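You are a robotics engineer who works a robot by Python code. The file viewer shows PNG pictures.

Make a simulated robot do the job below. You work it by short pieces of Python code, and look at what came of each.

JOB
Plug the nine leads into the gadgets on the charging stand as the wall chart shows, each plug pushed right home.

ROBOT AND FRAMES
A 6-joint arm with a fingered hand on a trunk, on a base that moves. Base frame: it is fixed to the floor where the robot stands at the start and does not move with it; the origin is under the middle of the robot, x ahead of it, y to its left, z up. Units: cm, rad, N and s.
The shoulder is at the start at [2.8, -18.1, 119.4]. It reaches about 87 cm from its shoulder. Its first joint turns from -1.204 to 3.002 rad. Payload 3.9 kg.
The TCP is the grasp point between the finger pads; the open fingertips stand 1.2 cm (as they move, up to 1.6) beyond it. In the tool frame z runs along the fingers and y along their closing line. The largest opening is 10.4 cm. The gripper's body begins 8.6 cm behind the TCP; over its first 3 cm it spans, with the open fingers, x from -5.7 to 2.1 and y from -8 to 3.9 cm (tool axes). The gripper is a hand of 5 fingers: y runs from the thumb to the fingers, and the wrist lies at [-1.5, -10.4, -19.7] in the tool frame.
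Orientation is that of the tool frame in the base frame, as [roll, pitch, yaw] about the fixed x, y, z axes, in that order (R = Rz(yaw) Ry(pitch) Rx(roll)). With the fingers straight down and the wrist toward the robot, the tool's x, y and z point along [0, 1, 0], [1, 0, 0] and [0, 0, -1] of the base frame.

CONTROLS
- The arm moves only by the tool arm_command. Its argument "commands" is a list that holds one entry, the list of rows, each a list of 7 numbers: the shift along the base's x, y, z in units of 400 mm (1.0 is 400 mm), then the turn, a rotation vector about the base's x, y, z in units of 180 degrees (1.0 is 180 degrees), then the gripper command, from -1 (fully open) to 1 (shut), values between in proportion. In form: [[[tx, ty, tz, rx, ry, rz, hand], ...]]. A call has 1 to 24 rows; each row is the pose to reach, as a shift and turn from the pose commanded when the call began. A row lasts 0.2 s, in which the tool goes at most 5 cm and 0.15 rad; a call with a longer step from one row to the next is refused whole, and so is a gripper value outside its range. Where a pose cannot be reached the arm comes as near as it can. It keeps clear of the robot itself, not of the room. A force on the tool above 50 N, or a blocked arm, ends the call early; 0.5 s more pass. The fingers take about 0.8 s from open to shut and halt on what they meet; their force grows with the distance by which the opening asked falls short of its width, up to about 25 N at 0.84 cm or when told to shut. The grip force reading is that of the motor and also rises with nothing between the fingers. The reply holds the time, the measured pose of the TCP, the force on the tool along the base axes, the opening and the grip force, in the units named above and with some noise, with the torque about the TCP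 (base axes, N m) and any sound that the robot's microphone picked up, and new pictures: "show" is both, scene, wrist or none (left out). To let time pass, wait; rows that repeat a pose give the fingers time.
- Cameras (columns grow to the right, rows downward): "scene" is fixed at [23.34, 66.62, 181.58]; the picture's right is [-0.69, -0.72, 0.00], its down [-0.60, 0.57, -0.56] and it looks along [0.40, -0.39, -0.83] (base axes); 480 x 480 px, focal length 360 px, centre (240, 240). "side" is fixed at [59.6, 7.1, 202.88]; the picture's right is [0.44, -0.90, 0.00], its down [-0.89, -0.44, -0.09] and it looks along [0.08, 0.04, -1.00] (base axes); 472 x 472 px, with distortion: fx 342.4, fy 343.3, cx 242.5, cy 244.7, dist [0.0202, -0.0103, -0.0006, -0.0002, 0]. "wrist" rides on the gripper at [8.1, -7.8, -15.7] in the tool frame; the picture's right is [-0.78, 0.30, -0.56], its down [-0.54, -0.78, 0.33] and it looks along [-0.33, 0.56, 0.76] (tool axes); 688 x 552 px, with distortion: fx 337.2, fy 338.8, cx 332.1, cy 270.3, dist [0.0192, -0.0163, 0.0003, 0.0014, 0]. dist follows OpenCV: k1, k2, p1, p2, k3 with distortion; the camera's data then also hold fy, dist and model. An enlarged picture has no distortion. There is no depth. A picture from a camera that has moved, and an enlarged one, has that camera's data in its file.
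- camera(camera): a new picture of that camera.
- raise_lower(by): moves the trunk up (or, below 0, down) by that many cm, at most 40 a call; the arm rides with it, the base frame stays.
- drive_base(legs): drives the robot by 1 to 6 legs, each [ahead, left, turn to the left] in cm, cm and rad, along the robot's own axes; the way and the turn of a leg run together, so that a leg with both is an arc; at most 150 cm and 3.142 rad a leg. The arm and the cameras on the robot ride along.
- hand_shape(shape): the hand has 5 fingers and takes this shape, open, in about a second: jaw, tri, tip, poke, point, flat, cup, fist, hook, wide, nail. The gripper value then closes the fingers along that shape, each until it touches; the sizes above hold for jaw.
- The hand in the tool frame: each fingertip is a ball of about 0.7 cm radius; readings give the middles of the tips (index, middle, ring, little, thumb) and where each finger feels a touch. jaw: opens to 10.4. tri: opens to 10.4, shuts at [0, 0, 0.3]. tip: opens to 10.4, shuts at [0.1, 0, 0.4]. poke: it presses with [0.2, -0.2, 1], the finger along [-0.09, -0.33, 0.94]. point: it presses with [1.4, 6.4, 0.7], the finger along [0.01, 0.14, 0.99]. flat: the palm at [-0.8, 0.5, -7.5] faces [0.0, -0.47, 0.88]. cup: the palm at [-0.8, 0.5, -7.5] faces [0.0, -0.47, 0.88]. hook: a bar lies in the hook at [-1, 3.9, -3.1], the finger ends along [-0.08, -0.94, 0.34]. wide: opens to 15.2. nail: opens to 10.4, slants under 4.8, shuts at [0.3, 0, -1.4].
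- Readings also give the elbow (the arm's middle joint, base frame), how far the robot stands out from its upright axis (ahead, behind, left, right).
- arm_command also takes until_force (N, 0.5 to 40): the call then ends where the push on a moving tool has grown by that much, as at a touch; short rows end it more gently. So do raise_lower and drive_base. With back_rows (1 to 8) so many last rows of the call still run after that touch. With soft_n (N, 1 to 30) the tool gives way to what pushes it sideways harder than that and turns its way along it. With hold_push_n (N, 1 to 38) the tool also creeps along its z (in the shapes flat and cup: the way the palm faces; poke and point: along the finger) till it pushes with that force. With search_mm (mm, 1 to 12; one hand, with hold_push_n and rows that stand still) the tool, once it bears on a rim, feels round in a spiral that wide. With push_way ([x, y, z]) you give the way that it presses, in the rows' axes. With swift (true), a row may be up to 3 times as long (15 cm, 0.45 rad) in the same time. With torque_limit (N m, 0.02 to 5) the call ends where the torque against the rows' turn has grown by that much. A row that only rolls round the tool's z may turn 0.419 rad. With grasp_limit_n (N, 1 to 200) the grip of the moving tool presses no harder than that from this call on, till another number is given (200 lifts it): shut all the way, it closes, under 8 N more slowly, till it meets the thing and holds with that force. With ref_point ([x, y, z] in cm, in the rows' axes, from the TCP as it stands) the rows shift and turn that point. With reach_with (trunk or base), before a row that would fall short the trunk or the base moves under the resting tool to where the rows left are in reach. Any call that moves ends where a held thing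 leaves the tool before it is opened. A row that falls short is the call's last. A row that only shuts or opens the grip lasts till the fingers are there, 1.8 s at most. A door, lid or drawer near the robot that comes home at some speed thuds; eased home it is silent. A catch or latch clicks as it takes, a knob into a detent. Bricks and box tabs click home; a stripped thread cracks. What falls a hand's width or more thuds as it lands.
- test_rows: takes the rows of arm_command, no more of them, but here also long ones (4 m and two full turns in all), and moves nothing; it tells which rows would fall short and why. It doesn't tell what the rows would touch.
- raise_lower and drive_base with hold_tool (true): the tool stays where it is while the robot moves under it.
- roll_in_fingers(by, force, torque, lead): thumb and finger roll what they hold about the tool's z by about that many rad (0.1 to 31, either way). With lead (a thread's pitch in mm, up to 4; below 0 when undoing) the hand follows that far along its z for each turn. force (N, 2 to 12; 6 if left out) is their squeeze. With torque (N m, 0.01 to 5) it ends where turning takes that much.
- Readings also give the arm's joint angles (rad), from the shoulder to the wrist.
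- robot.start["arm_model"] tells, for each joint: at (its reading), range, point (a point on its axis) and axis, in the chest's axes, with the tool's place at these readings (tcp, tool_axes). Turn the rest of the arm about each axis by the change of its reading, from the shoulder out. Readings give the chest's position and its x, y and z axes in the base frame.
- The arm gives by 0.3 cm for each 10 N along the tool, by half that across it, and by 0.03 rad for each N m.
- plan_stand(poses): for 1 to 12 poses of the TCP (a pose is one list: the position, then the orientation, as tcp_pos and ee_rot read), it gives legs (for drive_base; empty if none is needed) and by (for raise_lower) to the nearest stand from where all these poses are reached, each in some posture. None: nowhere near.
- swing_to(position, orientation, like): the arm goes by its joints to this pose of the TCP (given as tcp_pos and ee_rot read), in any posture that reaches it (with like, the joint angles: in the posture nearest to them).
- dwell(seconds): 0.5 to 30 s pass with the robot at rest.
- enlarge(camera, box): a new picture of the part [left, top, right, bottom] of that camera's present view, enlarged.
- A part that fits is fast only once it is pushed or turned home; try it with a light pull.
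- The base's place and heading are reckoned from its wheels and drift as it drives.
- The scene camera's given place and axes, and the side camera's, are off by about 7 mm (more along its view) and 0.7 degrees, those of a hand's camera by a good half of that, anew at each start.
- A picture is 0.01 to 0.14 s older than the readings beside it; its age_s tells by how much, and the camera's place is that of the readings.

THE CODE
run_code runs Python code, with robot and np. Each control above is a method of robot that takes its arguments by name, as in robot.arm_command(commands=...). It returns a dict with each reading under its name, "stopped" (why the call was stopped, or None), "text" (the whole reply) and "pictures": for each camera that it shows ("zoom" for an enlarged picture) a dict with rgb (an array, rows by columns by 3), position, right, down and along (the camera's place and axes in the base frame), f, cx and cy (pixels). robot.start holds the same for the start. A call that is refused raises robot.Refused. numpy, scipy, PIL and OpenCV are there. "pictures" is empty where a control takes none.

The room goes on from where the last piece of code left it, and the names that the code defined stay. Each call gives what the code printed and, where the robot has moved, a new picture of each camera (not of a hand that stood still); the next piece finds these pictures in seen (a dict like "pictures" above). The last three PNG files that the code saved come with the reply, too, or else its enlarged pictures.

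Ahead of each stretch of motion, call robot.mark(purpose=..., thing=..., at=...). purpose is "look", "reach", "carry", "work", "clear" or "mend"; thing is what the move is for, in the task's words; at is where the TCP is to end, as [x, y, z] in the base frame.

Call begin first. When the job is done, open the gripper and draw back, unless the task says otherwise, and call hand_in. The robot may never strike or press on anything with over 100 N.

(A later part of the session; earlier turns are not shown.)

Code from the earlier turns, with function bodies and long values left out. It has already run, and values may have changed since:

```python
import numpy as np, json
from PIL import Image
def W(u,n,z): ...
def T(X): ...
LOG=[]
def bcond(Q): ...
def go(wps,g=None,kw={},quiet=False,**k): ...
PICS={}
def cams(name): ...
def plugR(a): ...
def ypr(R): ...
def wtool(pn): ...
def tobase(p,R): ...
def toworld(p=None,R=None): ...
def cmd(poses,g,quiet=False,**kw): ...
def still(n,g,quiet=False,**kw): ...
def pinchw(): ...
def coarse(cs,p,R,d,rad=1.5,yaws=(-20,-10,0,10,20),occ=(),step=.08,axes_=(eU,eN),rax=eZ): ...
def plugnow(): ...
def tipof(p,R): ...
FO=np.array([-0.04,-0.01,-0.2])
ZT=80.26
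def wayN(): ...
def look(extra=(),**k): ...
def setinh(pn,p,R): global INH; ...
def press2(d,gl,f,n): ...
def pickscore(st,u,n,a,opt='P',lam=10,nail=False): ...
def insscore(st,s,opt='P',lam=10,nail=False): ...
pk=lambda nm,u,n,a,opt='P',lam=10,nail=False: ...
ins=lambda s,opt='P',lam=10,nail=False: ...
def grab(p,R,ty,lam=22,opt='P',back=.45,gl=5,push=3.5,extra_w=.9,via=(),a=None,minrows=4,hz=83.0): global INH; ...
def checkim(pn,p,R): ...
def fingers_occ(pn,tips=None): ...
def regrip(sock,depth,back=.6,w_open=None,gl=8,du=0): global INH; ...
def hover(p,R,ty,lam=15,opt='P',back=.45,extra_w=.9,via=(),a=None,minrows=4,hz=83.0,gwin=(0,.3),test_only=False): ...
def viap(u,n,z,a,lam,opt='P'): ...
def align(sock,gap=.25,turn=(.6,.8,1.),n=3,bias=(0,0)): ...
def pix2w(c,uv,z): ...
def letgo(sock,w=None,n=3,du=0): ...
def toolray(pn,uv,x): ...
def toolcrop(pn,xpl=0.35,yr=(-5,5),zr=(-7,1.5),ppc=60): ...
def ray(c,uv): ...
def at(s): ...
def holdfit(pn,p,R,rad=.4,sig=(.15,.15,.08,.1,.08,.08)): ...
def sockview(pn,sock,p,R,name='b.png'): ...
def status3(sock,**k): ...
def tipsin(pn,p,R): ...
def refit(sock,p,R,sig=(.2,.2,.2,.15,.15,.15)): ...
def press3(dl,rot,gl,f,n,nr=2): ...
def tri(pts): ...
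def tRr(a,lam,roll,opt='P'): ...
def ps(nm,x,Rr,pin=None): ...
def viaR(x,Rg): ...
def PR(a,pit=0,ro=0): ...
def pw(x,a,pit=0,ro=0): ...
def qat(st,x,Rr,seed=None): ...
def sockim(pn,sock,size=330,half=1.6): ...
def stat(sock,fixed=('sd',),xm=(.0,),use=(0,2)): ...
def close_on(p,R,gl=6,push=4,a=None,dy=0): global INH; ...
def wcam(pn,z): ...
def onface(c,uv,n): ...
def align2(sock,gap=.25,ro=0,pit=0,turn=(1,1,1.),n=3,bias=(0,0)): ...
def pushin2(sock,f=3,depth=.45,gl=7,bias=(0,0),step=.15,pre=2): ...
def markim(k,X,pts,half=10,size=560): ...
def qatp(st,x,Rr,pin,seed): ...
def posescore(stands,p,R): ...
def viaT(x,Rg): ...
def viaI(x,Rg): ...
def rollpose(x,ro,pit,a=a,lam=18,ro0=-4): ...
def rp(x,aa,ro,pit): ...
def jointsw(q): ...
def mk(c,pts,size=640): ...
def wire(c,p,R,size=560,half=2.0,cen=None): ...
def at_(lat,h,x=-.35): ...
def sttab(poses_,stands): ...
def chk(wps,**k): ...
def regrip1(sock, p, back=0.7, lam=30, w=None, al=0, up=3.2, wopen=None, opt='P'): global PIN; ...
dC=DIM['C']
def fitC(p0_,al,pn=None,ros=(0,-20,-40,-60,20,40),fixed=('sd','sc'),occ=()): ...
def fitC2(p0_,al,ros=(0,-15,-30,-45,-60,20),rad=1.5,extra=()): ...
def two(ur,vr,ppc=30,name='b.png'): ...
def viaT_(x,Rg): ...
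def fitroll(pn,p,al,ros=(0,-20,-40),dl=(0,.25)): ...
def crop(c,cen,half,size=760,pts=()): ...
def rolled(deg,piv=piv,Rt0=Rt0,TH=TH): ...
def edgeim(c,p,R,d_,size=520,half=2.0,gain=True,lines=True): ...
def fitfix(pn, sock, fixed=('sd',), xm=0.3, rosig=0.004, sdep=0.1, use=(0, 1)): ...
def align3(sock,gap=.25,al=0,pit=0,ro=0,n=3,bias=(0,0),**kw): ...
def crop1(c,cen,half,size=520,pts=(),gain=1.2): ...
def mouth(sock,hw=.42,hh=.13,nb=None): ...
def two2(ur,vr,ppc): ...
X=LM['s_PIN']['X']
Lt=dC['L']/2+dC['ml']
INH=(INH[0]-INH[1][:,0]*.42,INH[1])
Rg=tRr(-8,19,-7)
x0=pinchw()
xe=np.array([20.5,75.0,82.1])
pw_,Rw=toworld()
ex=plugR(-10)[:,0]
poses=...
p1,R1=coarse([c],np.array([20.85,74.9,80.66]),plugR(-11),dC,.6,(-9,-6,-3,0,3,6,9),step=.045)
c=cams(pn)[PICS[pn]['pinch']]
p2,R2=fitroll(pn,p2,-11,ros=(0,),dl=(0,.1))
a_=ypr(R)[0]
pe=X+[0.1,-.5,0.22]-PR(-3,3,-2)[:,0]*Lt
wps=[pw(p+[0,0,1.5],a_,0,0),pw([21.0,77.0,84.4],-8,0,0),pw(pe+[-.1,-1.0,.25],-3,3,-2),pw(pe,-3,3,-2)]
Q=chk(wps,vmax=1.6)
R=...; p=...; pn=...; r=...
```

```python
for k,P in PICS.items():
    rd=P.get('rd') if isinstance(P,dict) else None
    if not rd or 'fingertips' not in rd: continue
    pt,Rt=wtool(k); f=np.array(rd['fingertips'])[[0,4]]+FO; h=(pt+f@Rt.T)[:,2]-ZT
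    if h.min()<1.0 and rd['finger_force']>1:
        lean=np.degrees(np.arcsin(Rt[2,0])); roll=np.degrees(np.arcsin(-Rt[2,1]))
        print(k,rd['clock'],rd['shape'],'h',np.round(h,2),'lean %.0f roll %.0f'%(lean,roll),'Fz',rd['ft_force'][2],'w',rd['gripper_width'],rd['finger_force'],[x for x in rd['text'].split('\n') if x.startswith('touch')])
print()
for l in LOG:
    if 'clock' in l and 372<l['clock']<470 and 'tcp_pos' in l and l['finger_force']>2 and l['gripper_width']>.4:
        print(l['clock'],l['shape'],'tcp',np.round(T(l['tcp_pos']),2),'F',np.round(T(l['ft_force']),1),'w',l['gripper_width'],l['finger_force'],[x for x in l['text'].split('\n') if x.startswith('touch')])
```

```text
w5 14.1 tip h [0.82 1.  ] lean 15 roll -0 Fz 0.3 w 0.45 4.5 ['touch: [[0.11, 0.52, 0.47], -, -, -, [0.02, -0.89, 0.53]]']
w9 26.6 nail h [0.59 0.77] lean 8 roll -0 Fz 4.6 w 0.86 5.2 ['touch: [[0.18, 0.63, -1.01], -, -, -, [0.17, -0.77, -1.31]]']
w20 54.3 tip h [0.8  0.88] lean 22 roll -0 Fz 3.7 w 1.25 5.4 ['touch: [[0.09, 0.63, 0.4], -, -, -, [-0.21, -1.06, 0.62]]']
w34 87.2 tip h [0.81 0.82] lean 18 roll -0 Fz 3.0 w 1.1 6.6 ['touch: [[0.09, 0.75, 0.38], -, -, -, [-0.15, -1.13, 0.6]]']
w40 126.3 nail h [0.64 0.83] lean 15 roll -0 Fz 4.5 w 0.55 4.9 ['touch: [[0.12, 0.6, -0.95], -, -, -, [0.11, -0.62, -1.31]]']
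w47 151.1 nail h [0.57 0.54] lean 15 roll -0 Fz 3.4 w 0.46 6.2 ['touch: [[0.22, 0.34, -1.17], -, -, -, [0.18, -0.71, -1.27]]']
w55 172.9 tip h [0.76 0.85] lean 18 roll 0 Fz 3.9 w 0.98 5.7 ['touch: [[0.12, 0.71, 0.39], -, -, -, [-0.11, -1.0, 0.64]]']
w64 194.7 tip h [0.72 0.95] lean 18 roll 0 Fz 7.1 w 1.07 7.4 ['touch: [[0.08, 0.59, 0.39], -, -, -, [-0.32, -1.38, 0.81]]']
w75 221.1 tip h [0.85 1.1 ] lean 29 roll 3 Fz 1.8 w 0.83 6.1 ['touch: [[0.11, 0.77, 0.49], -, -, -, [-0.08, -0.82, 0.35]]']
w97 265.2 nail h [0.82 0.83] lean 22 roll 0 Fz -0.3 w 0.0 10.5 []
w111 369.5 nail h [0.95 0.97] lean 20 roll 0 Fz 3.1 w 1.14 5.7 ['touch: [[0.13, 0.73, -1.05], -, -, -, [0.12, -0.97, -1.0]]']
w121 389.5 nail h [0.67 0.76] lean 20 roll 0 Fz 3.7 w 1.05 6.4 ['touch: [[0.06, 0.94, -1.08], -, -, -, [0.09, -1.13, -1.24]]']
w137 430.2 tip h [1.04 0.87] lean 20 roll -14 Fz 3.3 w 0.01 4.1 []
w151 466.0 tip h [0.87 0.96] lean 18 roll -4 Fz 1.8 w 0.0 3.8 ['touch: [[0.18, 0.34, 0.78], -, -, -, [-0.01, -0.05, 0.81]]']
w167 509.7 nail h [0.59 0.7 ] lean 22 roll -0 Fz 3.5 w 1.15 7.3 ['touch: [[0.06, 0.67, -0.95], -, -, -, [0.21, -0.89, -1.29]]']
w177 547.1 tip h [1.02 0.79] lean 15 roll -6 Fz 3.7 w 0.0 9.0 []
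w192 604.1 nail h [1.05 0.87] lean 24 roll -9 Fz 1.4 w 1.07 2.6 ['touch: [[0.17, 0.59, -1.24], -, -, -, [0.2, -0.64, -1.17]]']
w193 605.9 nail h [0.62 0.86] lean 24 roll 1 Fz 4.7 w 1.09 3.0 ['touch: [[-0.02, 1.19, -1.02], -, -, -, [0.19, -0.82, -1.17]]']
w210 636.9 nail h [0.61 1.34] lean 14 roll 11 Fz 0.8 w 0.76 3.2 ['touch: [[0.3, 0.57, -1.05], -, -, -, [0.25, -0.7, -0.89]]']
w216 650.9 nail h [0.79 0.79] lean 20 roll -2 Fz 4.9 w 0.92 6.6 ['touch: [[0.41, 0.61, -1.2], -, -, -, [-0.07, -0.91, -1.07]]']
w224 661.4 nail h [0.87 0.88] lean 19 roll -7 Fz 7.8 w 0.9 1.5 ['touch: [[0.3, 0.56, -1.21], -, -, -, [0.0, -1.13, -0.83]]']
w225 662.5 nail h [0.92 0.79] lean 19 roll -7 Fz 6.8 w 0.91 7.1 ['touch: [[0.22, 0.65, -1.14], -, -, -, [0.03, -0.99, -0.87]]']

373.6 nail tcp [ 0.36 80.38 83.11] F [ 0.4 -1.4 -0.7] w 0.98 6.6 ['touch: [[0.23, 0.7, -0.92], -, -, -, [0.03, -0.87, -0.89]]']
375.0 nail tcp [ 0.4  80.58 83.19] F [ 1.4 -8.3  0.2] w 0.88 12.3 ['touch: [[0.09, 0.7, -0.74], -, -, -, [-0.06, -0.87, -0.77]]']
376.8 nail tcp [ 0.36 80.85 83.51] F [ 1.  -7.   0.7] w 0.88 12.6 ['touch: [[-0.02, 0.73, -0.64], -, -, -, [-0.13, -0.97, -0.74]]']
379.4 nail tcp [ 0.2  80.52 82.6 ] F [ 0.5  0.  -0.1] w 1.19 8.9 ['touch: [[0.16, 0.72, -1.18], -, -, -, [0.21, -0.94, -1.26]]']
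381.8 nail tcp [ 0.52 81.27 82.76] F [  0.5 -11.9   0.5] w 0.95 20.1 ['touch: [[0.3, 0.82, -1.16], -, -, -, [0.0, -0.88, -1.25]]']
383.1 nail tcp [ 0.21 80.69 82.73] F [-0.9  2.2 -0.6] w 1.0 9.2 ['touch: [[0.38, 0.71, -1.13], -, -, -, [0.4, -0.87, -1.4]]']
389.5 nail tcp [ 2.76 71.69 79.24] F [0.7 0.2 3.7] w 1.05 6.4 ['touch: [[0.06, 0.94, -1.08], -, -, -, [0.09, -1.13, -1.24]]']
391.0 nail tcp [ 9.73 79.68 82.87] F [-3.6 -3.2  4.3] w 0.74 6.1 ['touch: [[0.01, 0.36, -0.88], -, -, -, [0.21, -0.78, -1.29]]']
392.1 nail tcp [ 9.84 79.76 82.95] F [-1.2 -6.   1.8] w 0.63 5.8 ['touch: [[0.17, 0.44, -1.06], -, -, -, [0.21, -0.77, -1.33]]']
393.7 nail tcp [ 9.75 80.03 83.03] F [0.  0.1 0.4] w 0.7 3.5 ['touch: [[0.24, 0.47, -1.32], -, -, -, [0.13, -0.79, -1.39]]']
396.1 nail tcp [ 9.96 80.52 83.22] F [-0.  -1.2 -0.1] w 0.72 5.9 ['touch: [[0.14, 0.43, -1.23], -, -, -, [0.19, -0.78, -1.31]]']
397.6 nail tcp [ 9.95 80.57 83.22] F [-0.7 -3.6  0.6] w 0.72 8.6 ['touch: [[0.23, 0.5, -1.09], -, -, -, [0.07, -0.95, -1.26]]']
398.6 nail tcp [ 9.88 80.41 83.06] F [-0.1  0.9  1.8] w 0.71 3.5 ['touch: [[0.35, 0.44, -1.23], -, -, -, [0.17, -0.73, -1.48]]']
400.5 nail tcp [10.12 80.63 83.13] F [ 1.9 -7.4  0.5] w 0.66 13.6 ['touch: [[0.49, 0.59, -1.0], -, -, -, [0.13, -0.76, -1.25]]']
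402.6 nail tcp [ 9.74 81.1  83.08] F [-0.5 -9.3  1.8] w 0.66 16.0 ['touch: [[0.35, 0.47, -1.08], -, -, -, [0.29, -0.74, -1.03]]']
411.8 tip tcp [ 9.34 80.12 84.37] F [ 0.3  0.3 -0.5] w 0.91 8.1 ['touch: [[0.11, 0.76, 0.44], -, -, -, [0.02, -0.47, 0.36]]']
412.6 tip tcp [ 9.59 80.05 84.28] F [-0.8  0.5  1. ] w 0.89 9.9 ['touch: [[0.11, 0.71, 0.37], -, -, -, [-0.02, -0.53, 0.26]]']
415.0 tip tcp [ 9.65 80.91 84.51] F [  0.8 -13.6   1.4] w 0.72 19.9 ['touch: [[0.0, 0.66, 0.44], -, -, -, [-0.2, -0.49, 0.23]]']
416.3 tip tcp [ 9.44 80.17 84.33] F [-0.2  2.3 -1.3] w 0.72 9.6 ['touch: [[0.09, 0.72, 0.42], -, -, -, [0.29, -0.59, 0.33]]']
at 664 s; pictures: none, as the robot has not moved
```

```python
for k,P in PICS.items():
    rd=P.get('rd') if isinstance(P,dict) else None
    if not rd or 'fingertips' not in rd: continue
    if 385<rd['clock']<404 or 505<rd['clock']<525 or rd['clock']>650:
        pt,Rt=wtool(k); f=np.array(rd['fingertips'])[[0,4]]+FO; tp=pt+f@Rt.T
        lean=np.degrees(np.arcsin(Rt[2,0])); roll=np.degrees(np.arcsin(-Rt[2,1])); yaw=np.degrees(np.arctan2(Rt[1,1],Rt[0,1]))
        print(k,rd['clock'],'idx',np.round(tp[0],2),'th',np.round(tp[1],2),'lean %.0f roll %.0f yaw %.0f'%(lean,roll,yaw),'F',np.round(T(rd['ft_force']),1),rd['finger_force'])
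```

```text
w119 385.5 idx [ 4.94 71.86 82.93] th [ 1.42 71.8  83.02] lean 20 roll 0 yaw -2 F [0.2 0.5 0. ] 0.0
w120 385.5 idx [ 4.94 71.83 82.95] th [ 1.41 71.77 83.03] lean 20 roll 0 yaw -2 F [0.2 0.5 0. ] 0.0
w121 389.5 idx [ 4.08 71.97 80.93] th [ 1.54 71.99 81.02] lean 20 roll 0 yaw -2 F [0.7 0.2 3.7] 6.4
w122 391.0 idx [11.08 79.89 84.26] th [ 8.7  79.85 84.5 ] lean 20 roll -0 yaw 0 F [-3.6 -3.2  4.3] 6.1
w123 392.1 idx [10.98 80.2  84.62] th [ 8.6  80.13 84.53] lean 18 roll -6 yaw 1 F [-1.2 -6.   1.8] 5.8
w124 393.7 idx [10.92 80.34 84.68] th [ 8.53 80.22 84.49] lean 14 roll -10 yaw 1 F [0.  0.1 0.4] 3.5
w125 396.1 idx [11.07 80.87 84.81] th [ 8.68 80.76 84.62] lean 14 roll -10 yaw 1 F [-0.  -1.2 -0.1] 5.9
w126 397.6 idx [11.08 81.01 84.8 ] th [ 8.81 80.77 84.64] lean 14 roll -10 yaw 1 F [-0.7 -3.6  0.6] 8.6
w127 398.6 idx [11.04 80.74 84.73] th [ 8.59 80.67 84.49] lean 12 roll -10 yaw 1 F [-0.1  0.9  1.8] 3.5
w128 400.5 idx [11.16 81.4  84.92] th [ 8.88 80.85 84.6 ] lean 12 roll -10 yaw 1 F [ 1.9 -7.4  0.5] 13.6
w129 402.6 idx [11.01 81.47 84.71] th [ 8.65 81.6  84.68] lean 12 roll -10 yaw 1 F [-0.5 -9.3  1.8] 16.0
w166 505.6 idx [15.46 64.21 82.54] th [12.41 62.31 82.56] lean 22 roll 0 yaw 29 F [ 1.2 -0.6  0.2] 0.0
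w167 509.7 idx [14.99 64.31 80.85] th [12.67 62.9  80.96] lean 22 roll -0 yaw 30 F [0.7 0.5 3.5] 7.3
w168 515.8 idx [-1.31 78.88 84.66] th [-3.99 78.92 84.72] lean 22 roll -1 yaw -4 F [-0.3  1.3 -0.1] 3.8
w169 517.5 idx [-1.12 79.7  84.77] th [-3.8  79.76 84.71] lean 18 roll -4 yaw -4 F [-0.4 -0.1  0.5] 3.3
w170 519.4 idx [-1.18 80.32 84.78] th [-3.82 80.45 84.7 ] lean 18 roll -4 yaw -4 F [-0.1 -1.4  0. ] 7.9
w171 520.8 idx [-1.11 80.48 84.79] th [-3.71 80.43 84.76] lean 18 roll -4 yaw -4 F [-0.5 -2.7  1. ] 10.1
w216 650.9 idx [21.26 73.49 81.05] th [18.98 73.69 81.05] lean 20 roll -2 yaw -8 F [-0.9  0.   4.9] 6.6
w217 652.4 idx [22.93 79.96 84.58] th [20.47 79.8  84.45] lean 19 roll -2 yaw 1 F [ 0.  -0.4 -0.7] 3.1
w218 653.4 idx [23.26 79.96 84.73] th [20.81 79.85 84.57] lean 20 roll -2 yaw 0 F [-0.7 -0.6  1.1] 2.8
w219 654.2 idx [23.22 80.13 84.83] th [20.76 80.02 84.67] lean 20 roll -2 yaw -0 F [-0.5 -2.7  0.4] 2.9
w220 654.2 idx [23.22 80.13 84.83] th [20.76 80.02 84.68] lean 20 roll -2 yaw -0 F [-0.5 -2.7  0.4] 2.9
w221 656.0 idx [23.24 80.98 84.92] th [20.81 80.89 84.94] lean 20 roll -2 yaw -0 F [ 0.7 -3.4  2.1] 6.1
w222 657.4 idx [23.28 81.36 84.93] th [20.93 81.12 84.88] lean 20 roll -2 yaw 0 F [ 0.6 -2.3  3.3] 5.7
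w223 659.0 idx [22.02 74.91 81.82] th [19.63 75.28 81.83] lean 19 roll -7 yaw -8 F [ 0.4 -0.7 -0.9] 2.5
w224 661.4 idx [21.67 74.3  81.13] th [19.25 74.7  81.14] lean 19 roll -7 yaw -8 F [0.3 1.  7.8] 1.5
w225 662.5 idx [21.65 74.36 81.18] th [19.34 74.6  81.05] lean 19 roll -7 yaw -8 F [-1.   0.9  6.8] 7.1
w226 664.3 idx [23.12 80.41 84.73] th [20.84 80.15 84.49] lean 15 roll -9 yaw 1 F [-0.  -0.9 -0.5] 2.9
at 664 s; pictures: none, as the robot has not moved
```

```python
_,Rw=toworld(); Rg=tRr(-9,16,1.5); x0=pinchw(); xe=np.array([20.6,75.2,81.95])
wps=[viaR(x0+[-.4,-1.8,.1],Rw),viaR([20.9,76.4,83.5],tRr(-7,16,-2)),viaR(xe,Rg)]
Q=chk(wps,vmax=1.5); assert bcond(Q).max()<-.08
robot.mark(purpose='mend',thing='white lead, small plug: reseat it in the pinch on the table',at=list(wps[-1][0]))
r=go(wps,1.0,vmax=1.5,kw=dict(grasp_limit_n=2.2))
pw_,Rw=toworld(); ex=plugR(-10)[:,0]
poses=[tobase(pw_-ex*b_+[0,0,-z_],Rw) for b_,z_ in [(0,.2),(0,.4),(.1,.52),(.25,.62),(.4,.72),(.55,.82),(.62,.95),(.62,1.1),(.62,1.25),(.62,1.4),(.62,1.55)]]
r=cmd(poses,1.0,until_force=8,grasp_limit_n=1.5); print(pinchw(),r['fingertips'])
pn=look(); c=cams(pn)[PICS[pn]['pinch']]
p1,R1=coarse([c],np.r_[pinchw()[:2],80.66]+ex*.4,plugR(-11),dC,.6,(-9,-6,-3,0,3,6,9),step=.045)
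p2,R2=fitroll(pn,p1,ypr(R1)[0],ros=(0,-15),dl=(0,.1))
Image.fromarray(np.hstack([edgeim(c,p2,R2,dC,700,lines=False),edgeim(c,p2,R2,dC,700,lines=True)])).save('b.png')
```

```text
rows 5 err 0.0000 margin 0.47 min|j6| 1.32 maxstep 0.08 end [ 0.605  0.495  1.236 -0.189 -1.536  1.638]
cond [-0.31 -0.33 -0.34 -0.34 -0.34 -0.34] q2min 0.44 body 0.68
every row is in reach
fingertips at the last pose, as now bent (base frame): [[77.4, 7.1, 81.5], [75.0, 7.9, 85.2], [73.2, 7.7, 85.5], [71.9, 7.5, 85.8], [76.8, 9.3, 81.7]]
t 665.8 tcp [20.585 74.838 80.27 ] F [ 0.579 -0.441  0.6  ] w 0.8 gf 2.3 q [ 0.597  0.497  1.264 -0.187 -1.553  1.637] stop None
    ['touch: [[0.22, 0.64, -0.81], -, -, -, [0.14, -0.69, -1.06]]', "joints allow a turn about the tool's z of: [1.047, -2.793]"]
t 668.6 tcp [20.663 74.432 79.34 ] F [-0.47  0.72  3.1 ] w 0.95 gf 1.2 q [ 0.571  0.497  1.269 -0.187 -1.534  1.651] stop stopped in row 11: the force on the tool changed by as much as was asked; the commanded pose now lies on the row's line, as far along as the tool got
    ['touch: [[0.14, 0.82, -1.2], -, -, -, [0.22, -0.76, -1.37]]', "joints allow a turn about the tool's z of: [1.047, -2.793]", "stopped in row 11: the force on the tool changed by as much as was asked; the commanded pose now lies on the row's line, as far along as the tool got"]
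[20.838 74.696 81.035] [[0.3, 1.06, -1.43], [-0.84, -0.38, -5.02], [-2.53, -0.69, -5.82], [-3.59, -0.8, -6.38], [0.3, -1.24, -1.49]]
w227 n 8 jit [-0.122  0.007  0.042  0.     0.001 -0.001] tool [20.777 74.78  79.339]
4.67 [20.79  74.936 80.652] [-9.9  0.4  0. ] [0.96]
4.67 [20.789 74.937 80.654] [-10.    0.3   0.1] [0.96]
4.54 [20.757 74.953 80.732] [ -9.2   1.8 -14.7] [0.95]
4.54 [20.758 74.952 80.731] [ -9.2   1.7 -14.7] [0.93]
tips [-0.335 -1.103  0.302 -0.391  1.194  0.41 ]
at 669 s; pictures: scene, wrist, side, a.png, b.png
```

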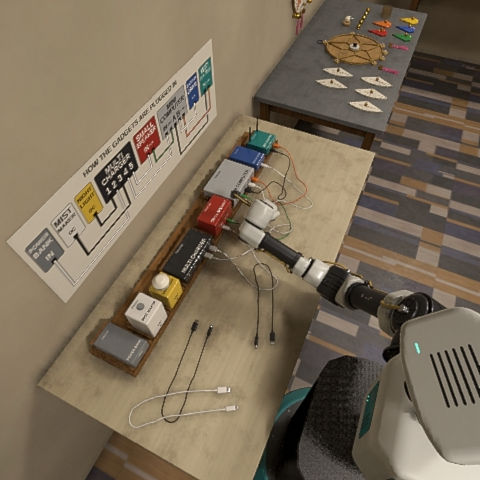

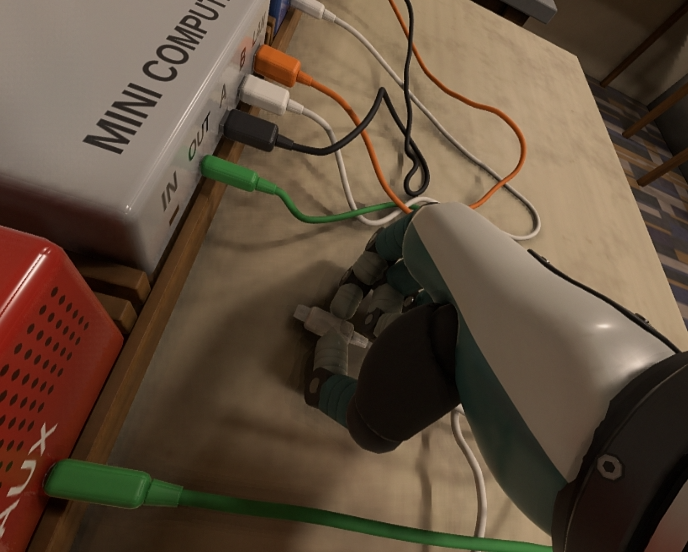

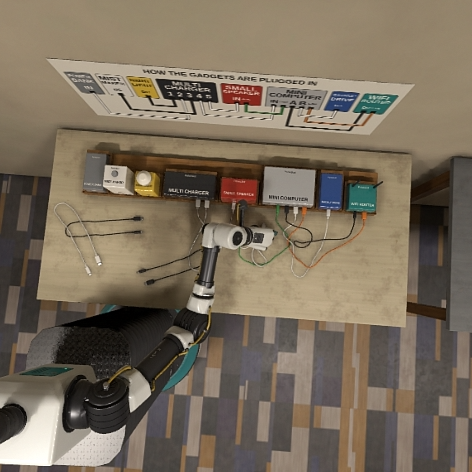

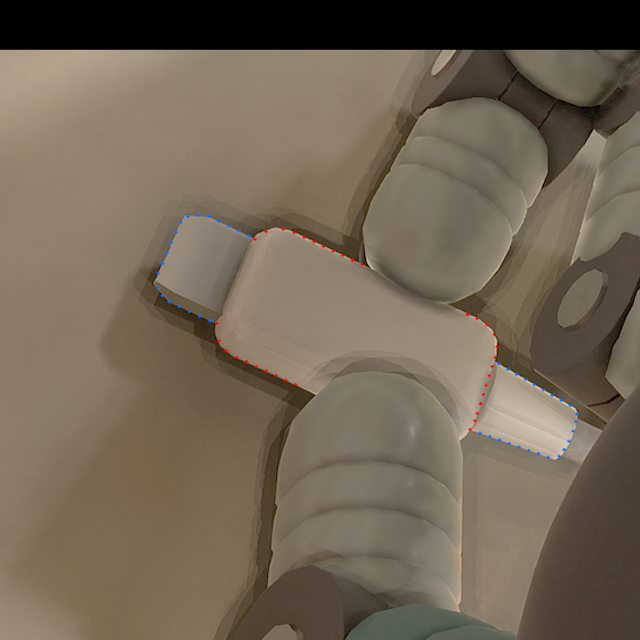

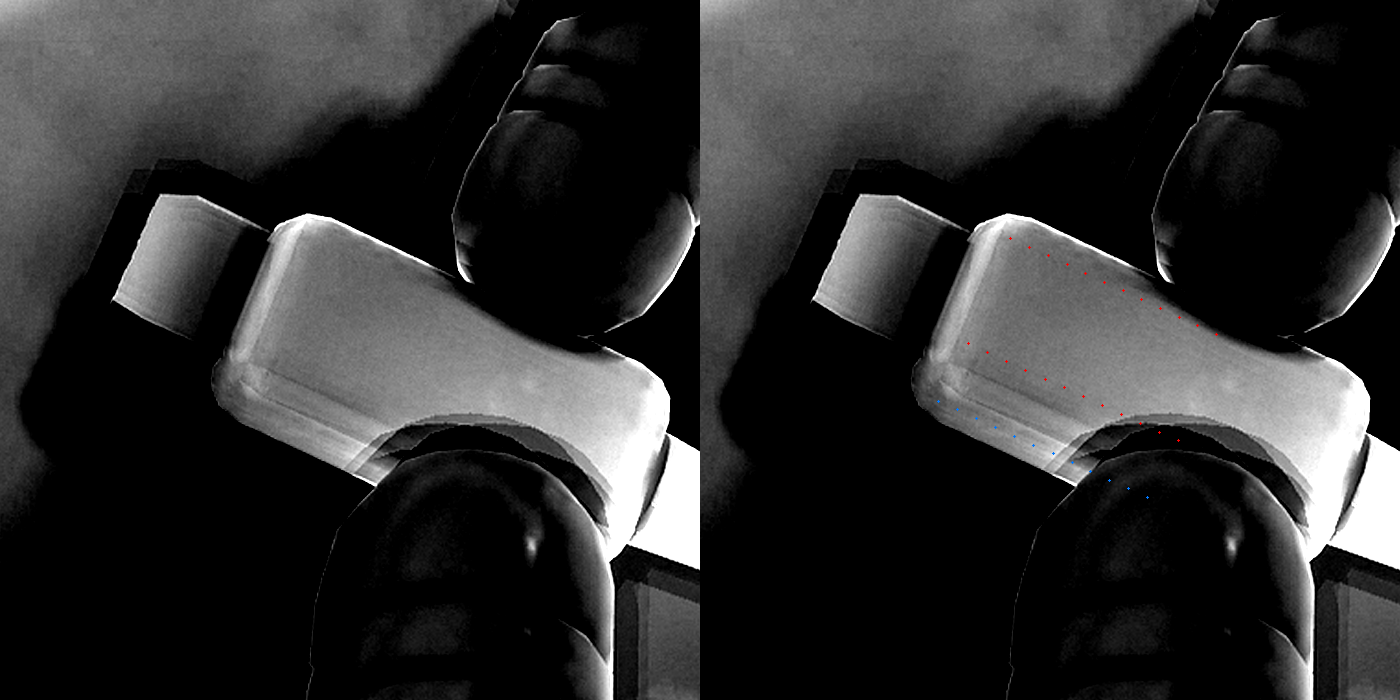

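```python
r=still(4,1.0,grasp_limit_n=6,hold_push_n=6,push_way=[0,0,-1]); print(r['fingertips'])
pn=look(); c=cams(pn)[PICS[pn]['pinch']]
p2,R2=fitroll(pn,p2,-10,ros=(0,),dl=(0,.1)); setinh(pn,p2,R2); print(INH[0])
p,R=plugnow(); a_=ypr(R)[0]
pe=X+[0.1,-.5,0.25]-PR(-2,3,-8.5)[:,0]*Lt
wps=[pw(p+[0,0,1.5],a_,0,0),pw([21.0,77.0,84.4],-7,0,-4),pw(pe+[-.1,-1.0,.3],-2,3,-8.5),pw(pe,-2,3,-8.5)]
Q=chk(wps,vmax=1.6); assert bcond(Q).max()<-.08
if r['gripper_width']>.6:
    robot.mark(purpose='carry',thing='white lead, small plug to the PC IN socket',at=list(wps[-1][0]))
    r=go(wps,1.0,vmax=1.6)
    pn=mouth('PIN',nb=np.array([25.2,80.5,84.3])); p,R=fitfix(pn,'PIN',use=(0,1,2),xm=0,rosig=.04)
```

```text
t 669.7 tcp [20.457 74.426 79.34 ] F [0.339 1.693 5.5  ] w 0.9 gf 6.3 q [ 0.569  0.499  1.271 -0.182 -1.538  1.649] stop None
    ['mean force: [1.25, 0.06, 4.71]', 'touch: [[-0.04, 0.85, -0.9], -, -, -, [0.17, -0.69, -1.42]]', "joints allow a turn about the tool's z of: [1.047, -2.793]"]
[[0.44, 1.11, -1.46], [-0.76, -0.34, -5.72], [-2.45, -0.56, -6.47], [-3.58, -0.72, -7.05], [0.27, -1.17, -1.5]]
w228 n 8 jit [-0.14  -0.032  0.015 -0.     0.001 -0.001] tool [20.745 74.725 79.324]
4.6 [20.767 74.917 80.653] [-9.7  0.7  0.1] [0.95]
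4.59 [20.767 74.918 80.653] [-9.7  0.7  0.1] [0.96]
tips [-0.248 -1.154  0.348 -0.452  1.123  0.397]
[ 0.55  -0.042 -1.225]
rows 6 err 0.0000 margin 0.44 min|j6| 1.36 maxstep 0.10 end [ 0.825  0.43   0.941 -0.398 -1.363  1.448]
cond [-0.34 -0.34 -0.35 -0.34 -0.32 -0.3  -0.28] q2min 0.43 body 0.67
every row is in reach
fingertips at the last pose, as now bent (base frame): [[83.0, 7.8, 84.5], [80.4, 8.8, 88.4], [78.6, 8.3, 88.7], [77.4, 8.1, 88.9], [82.1, 9.9, 84.3]]
t 671.4 tcp [22.159 80.16  83.13 ] F [-0.668 -0.061  0.9  ] w 0.79 gf 3.3 q [ 0.817  0.429  0.963 -0.398 -1.382  1.45 ] stop None
    ['touch: [[0.25, 0.79, -1.27], -, -, -, [0.14, -0.6, -1.27]]', "joints allow a turn about the tool's z of: [0.524, -2.269]"]
plug [22.389 80.632 84.222] [-1.7 -4.9 -7.4] [0.86, 0.26] inhand [ 0.496 -0.038 -1.108] tips [-0.391 -1.142  0.332 -0.535  1.187  0.435] tip-socket [ 0.273 -0.557 -0.196]
at 671 s; pictures: scene, wrist, side, b.png, a.png
```

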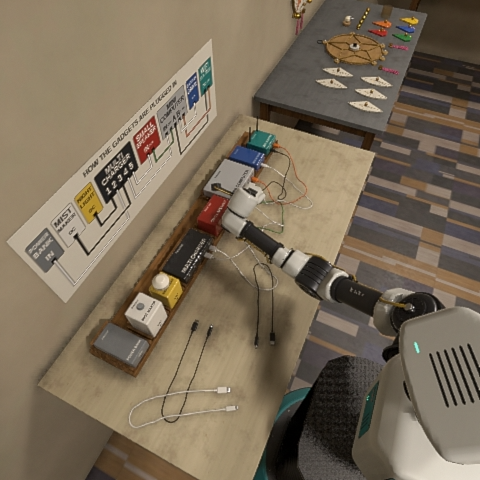

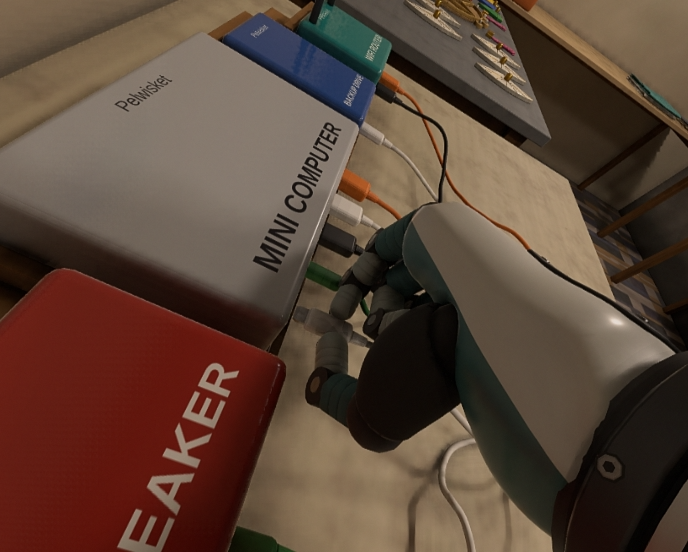

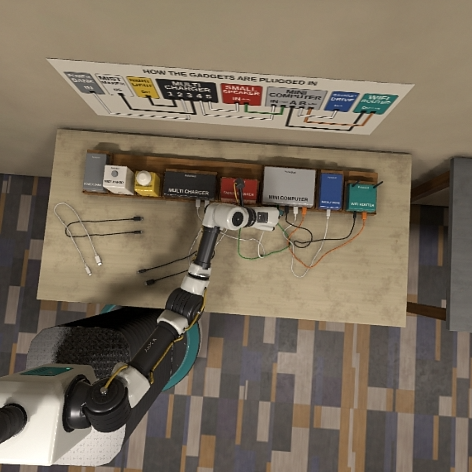

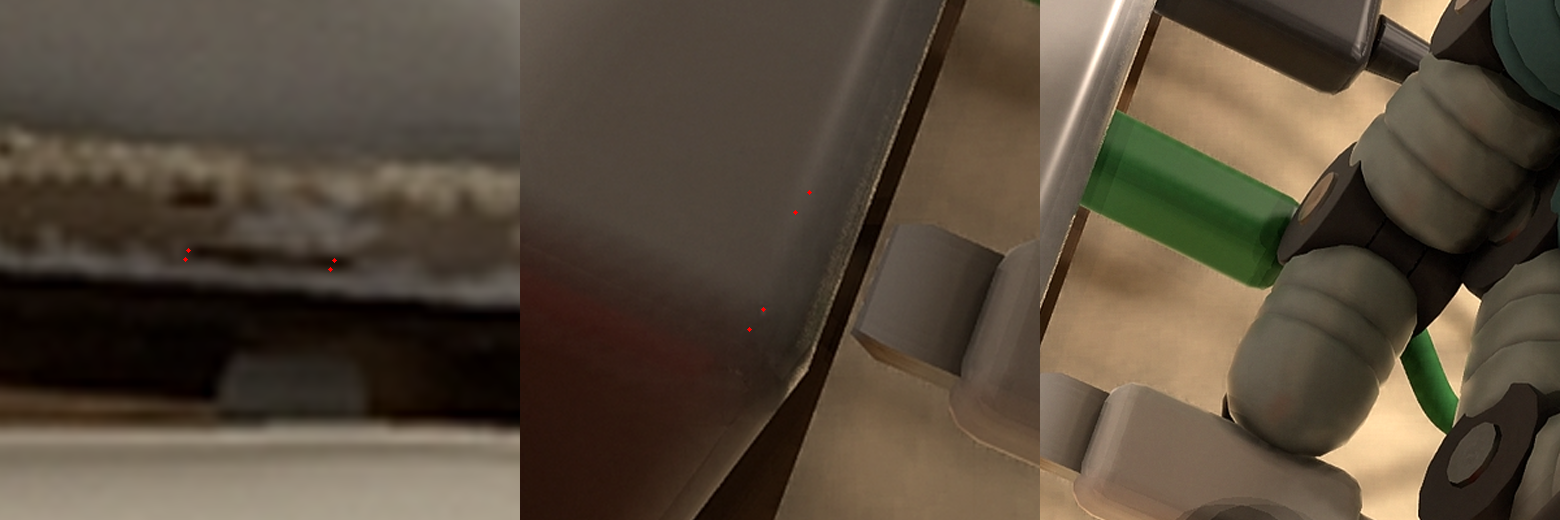

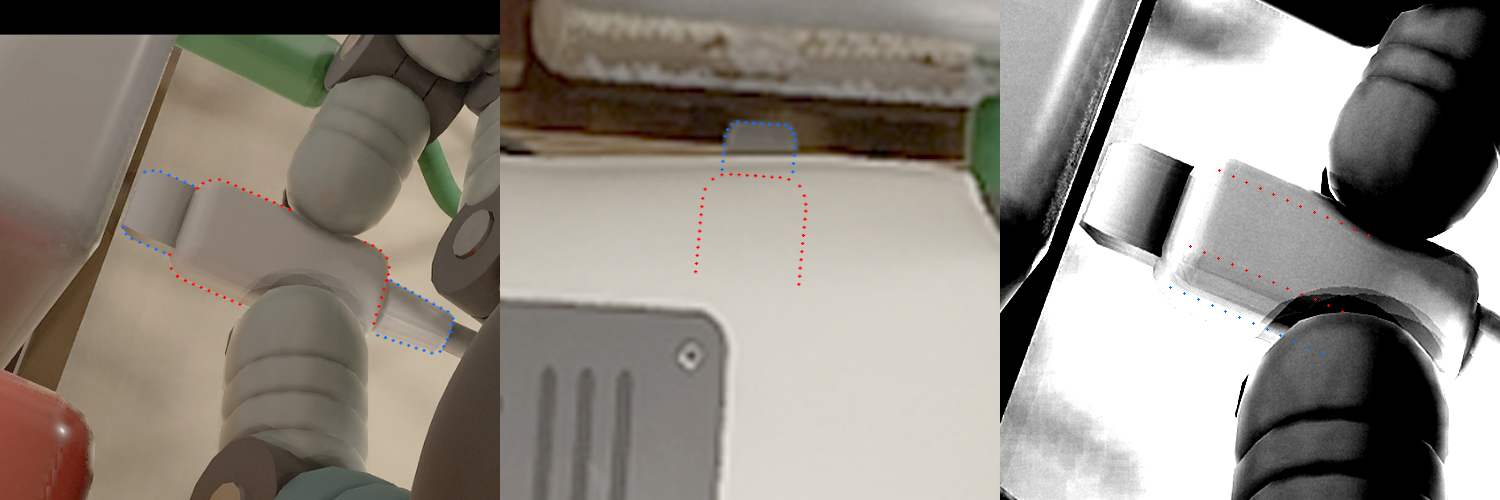

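```python
robot.mark(purpose='work',thing='white lead, small plug into the PC IN socket',at=list(W(22,81.0,83.2)))
r=align3('PIN',gap=.17,al=-2,pit=4,ro=-7,n=4,bias=(0.09,0.0))
print('tip-socket',tipof(*plugnow())-X)
pn=mouth('PIN',nb=np.array([25.2,80.5,84.3])); p,R=fitfix(pn,'PIN',use=(0,1,2),xm=1.3,rosig=.02,sdep=.05)
```

```text
t 672.4 tcp [21.985 80.486 83.14 ] F [ 0.418 -1.129  1.7  ] w 0.79 gf 3.3 q [ 0.824  0.426  0.956 -0.393 -1.37   1.464] stop None
    ['touch: [[0.3, 0.63, -1.29], -, -, -, [0.26, -0.64, -1.27]]', "joints allow a turn about the tool's z of: [0.524, -2.269]"]
tip-socket [ 0.111 -0.251 -0.141]
plug [22.199 81.062 84.247] [-2.  -4.1 -6.9] [0.87, 0.88] inhand [ 0.481 -0.025 -1.079] tips [-0.385 -1.129  0.365 -0.535  1.2    0.461] tip-socket [ 0.09  -0.125 -0.144]
at 672 s; pictures: scene, wrist, side, b.png, a.png
```

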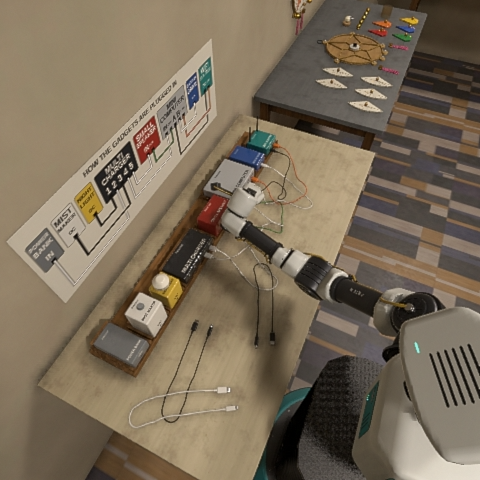

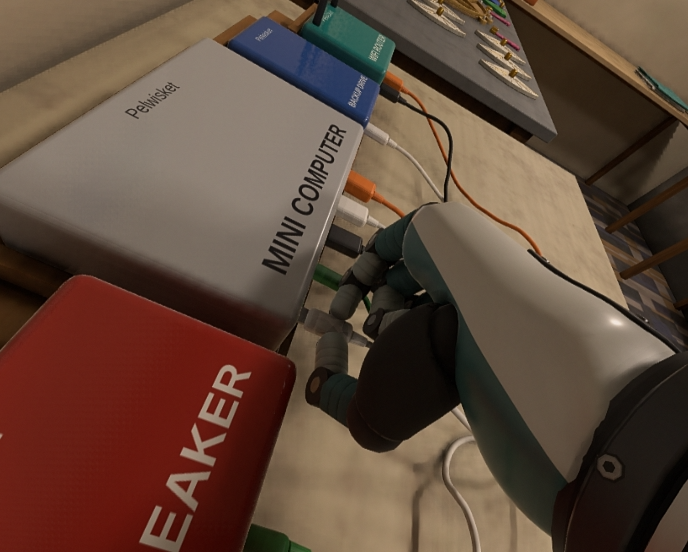

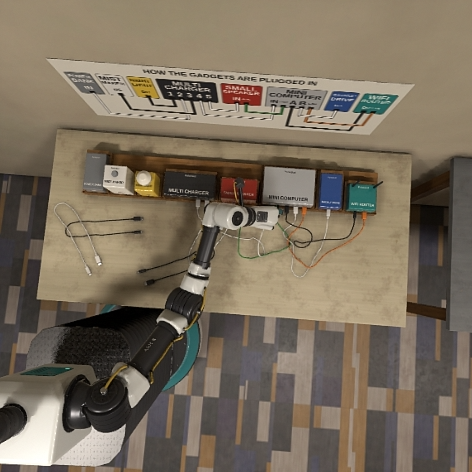

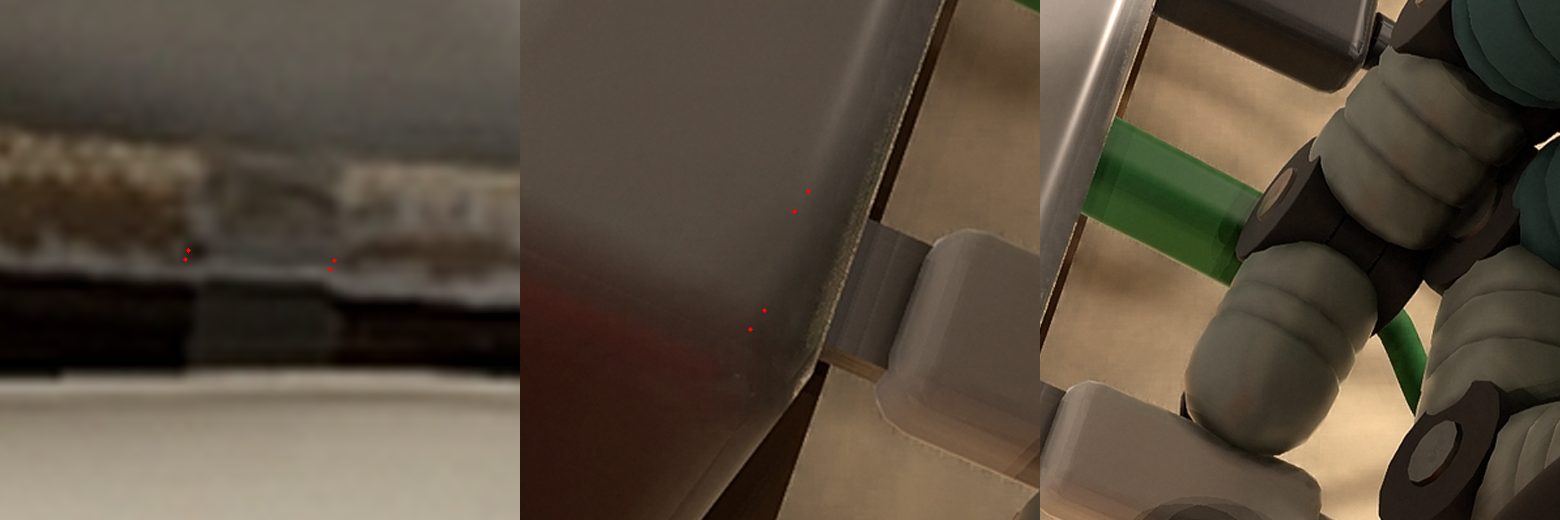

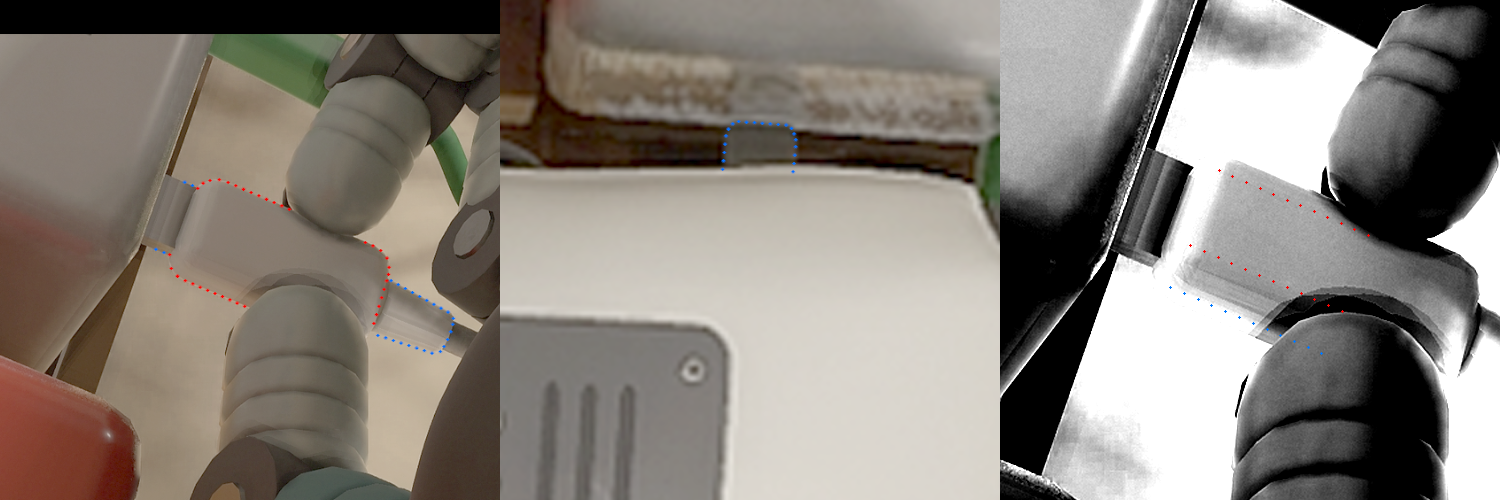

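```python
pw_,Rw=toworld(); poses=[tobase(pw_+np.array([0,.03,.12])*k,Rw) for k in (1,1)]
print('cmd tcp',T(poses[-1][0]))
r=cmd(poses,1.0)
print('tip-socket',tipof(*plugnow())-X)
pn=mouth('PIN',nb=np.array([25.2,80.5,84.3])); p,R=fitfix(pn,'PIN',use=(0,1,2),xm=1.3,rosig=.02,sdep=.05)
```

```text
cmd tcp [21.985 80.516 83.26 ]
t 672.9 tcp [21.987 80.517 83.14 ] F [ 0.479 -1.797  1.   ] w 0.79 gf 2.9 q [ 0.826  0.424  0.953 -0.394 -1.37   1.464] stop None
    ['touch: [[0.38, 0.65, -1.25], -, -, -, [0.23, -0.7, -1.27]]', "joints allow a turn about the tool's z of: [0.524, -2.269]"]
tip-socket [ 0.101 -0.092 -0.147]
plug [22.21  81.086 84.245] [-1.8 -2.8 -6.7] [0.84, 0.83] inhand [ 0.469 -0.017 -1.071] tips [-0.367 -1.12   0.387 -0.514  1.21   0.482] tip-socket [ 0.096 -0.098 -0.102]
at 673 s; pictures: scene, wrist, side, b.png, a.png
```

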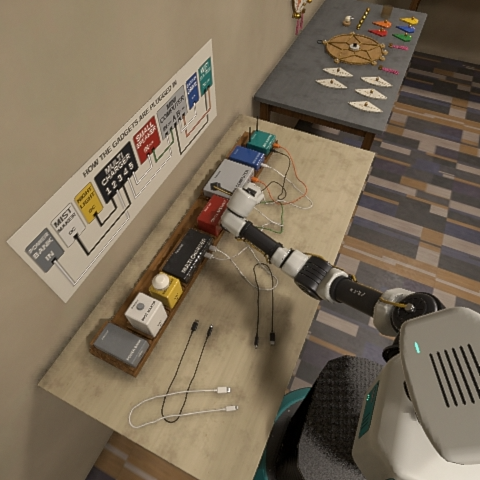

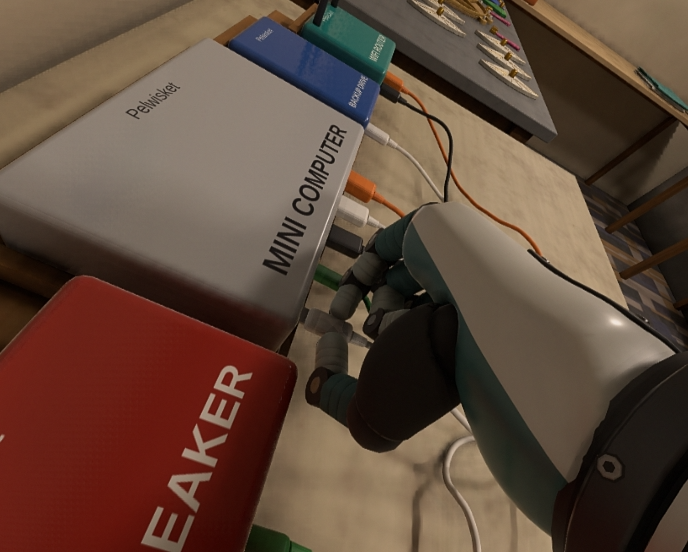

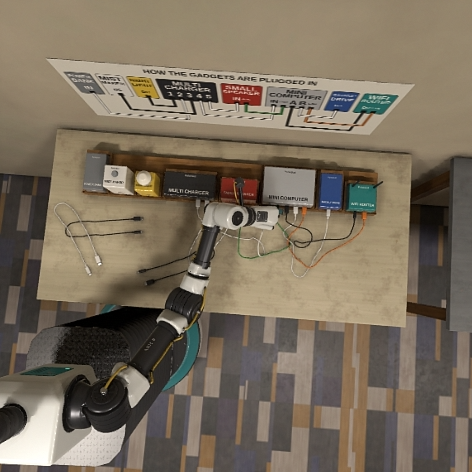

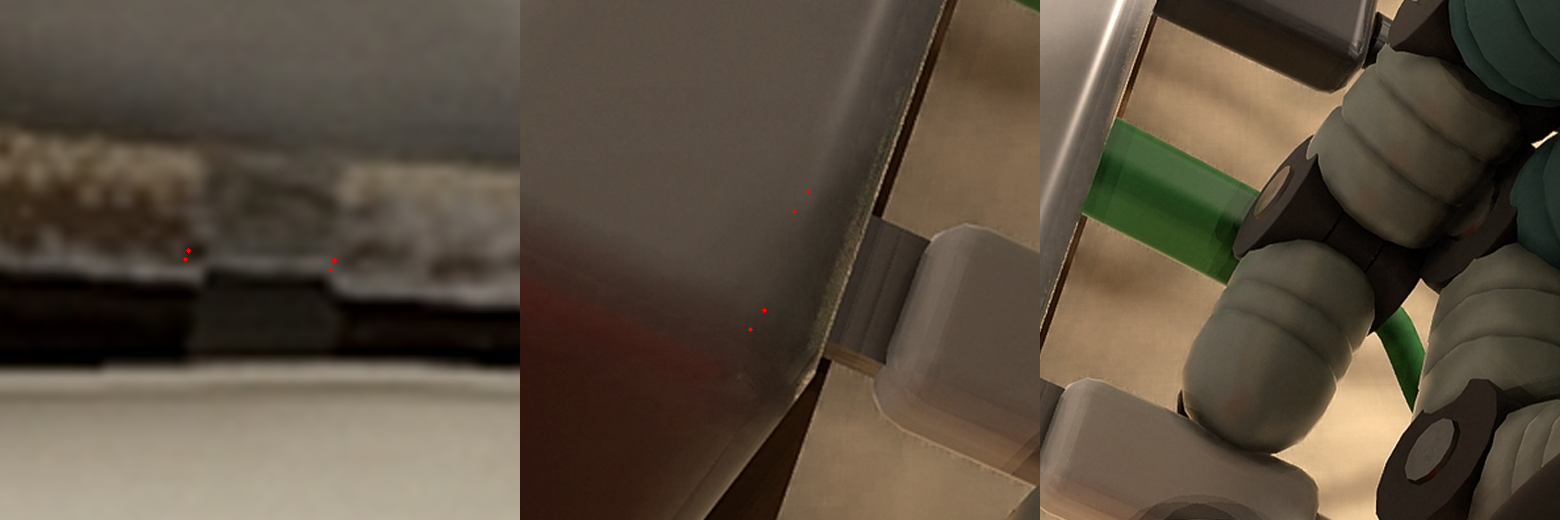

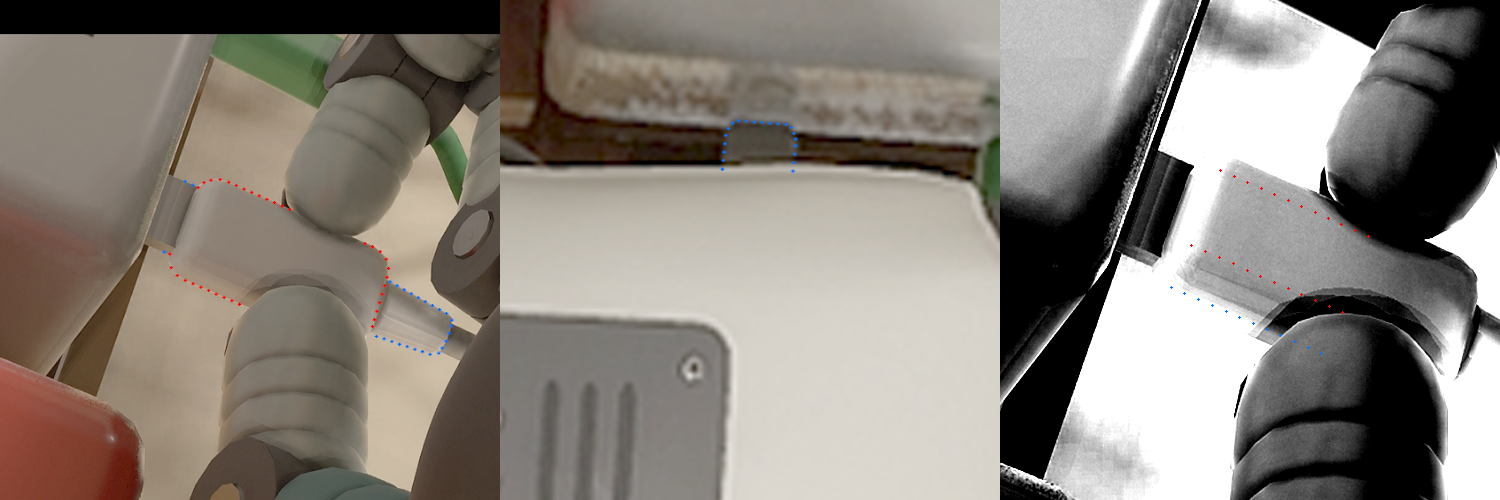

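```python
pw_,Rw=toworld(); poses=[tobase(pw_+np.array(d),Rw) for d in [(0,0,.08),(0,.03,.11),(0,.1,.11),(0,.18,.11),(0,.26,.11),(0,.32,.11)]]
print('cmd tcp',T(poses[-1][0]))
r=cmd(poses,1.0,until_force=3.5)
print('tip-socket',tipof(*plugnow())-X)
pn=mouth('PIN',nb=np.array([25.2,80.5,84.3])); p,R=fitfix(pn,'PIN',use=(0,2),xm=1.3,rosig=.02,sdep=.05)
```

```text
cmd tcp [21.984 80.837 83.25 ]
t 674.4 tcp [21.805 80.685 83.29 ] F [ 0.556 -2.15  -0.2  ] w 0.79 gf 2.6 q [ 0.833  0.422  0.948 -0.398 -1.372  1.463] stop None
    ['touch: [[0.29, 0.57, -1.22], -, -, -, [0.16, -0.6, -1.33]]', "joints allow a turn about the tool's z of: [0.524, -2.269]"]
tip-socket [-0.088  0.07   0.048]
Traceback (most recent call last):
  File "code372", line 7, in fitfix
    p,R,_,inf=fitplug(cs_,p,R,d_,sig=(.2,.25,.2,rosig,.08,.1),occ=occ,rngs=(.25,.2,.15,.1,.07,.05),use=use,extra=lambda p,R:((Rt.T@(p-pt))[2]-z0)/sdep); setinh(pn,p,R)
              ~~~~~~~^^^^^^^^^^^^^^^^^^^^^^^^^^^^^^^^^^^^^^^^^^^^^^^^^^^^^^^^^^^^^^^^^^^^^^^^^^^^^^^^^^^^^^^^^^^^^^^^^^^^^^^^^^^^^^^^^^^^^^^^^^^^^^^^^^
  File "code33", line 73, in fitplug
    t,w=edges(c,uv,sm[:,4:6],max(rg*sc_,1.5)); data.append((c,sm,uv+sm[:,4:6]*t[:,None],w,sc_))
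        ~~~~~^^^^^^^^^^^^^^^^^^^^^^^^^^^^^^^^
  File "code33", line 56, in edges
    pr=sum(cv2.remap(lab,xy[...,0]+o*tg[:,0:1],xy[...,1]+o*tg[:,1:2],cv2.INTER_LINEAR,borderMode=cv2.BORDER_REPLICATE) for o in(-1.5,0,1.5))/3
       ~~~^^^^^^^^^^^^^^^^^^^^^^^^^^^^^^^^^^^^^^^^^^^^^^^^^^^^^^^^^^^^^^^^^^^^^^^^^^^^^^^^^^^^^^^^^^^^^^^^^^^^^^^^^^^^^^^^^^^^^^^^^^^^^^^^^^
  File "code33", line 56, in <genexpr>
    pr=sum(cv2.remap(lab,xy[...,0]+o*tg[:,0:1],xy[...,1]+o*tg[:,1:2],cv2.INTER_LINEAR,borderMode=cv2.BORDER_REPLICATE) for o in(-1.5,0,1.5))/3
           ~~~~~~~~~^^^^^^^^^^^^^^^^^^^^^^^^^^^^^^^^^^^^^^^^^^^^^^^^^^^^^^^^^^^^^^^^^^^^^^^^^^^^^^^^^^^^^^^^^^^^^^^^^^
cv2.error: OpenCV(4.12.0) /io/opencv/modules/imgproc/src/imgwarp.cpp:1703: error: (-215:Assertion failed) !_map1.empty() in function 'remap'
at 674 s; pictures: scene, wrist, side, b.png
```

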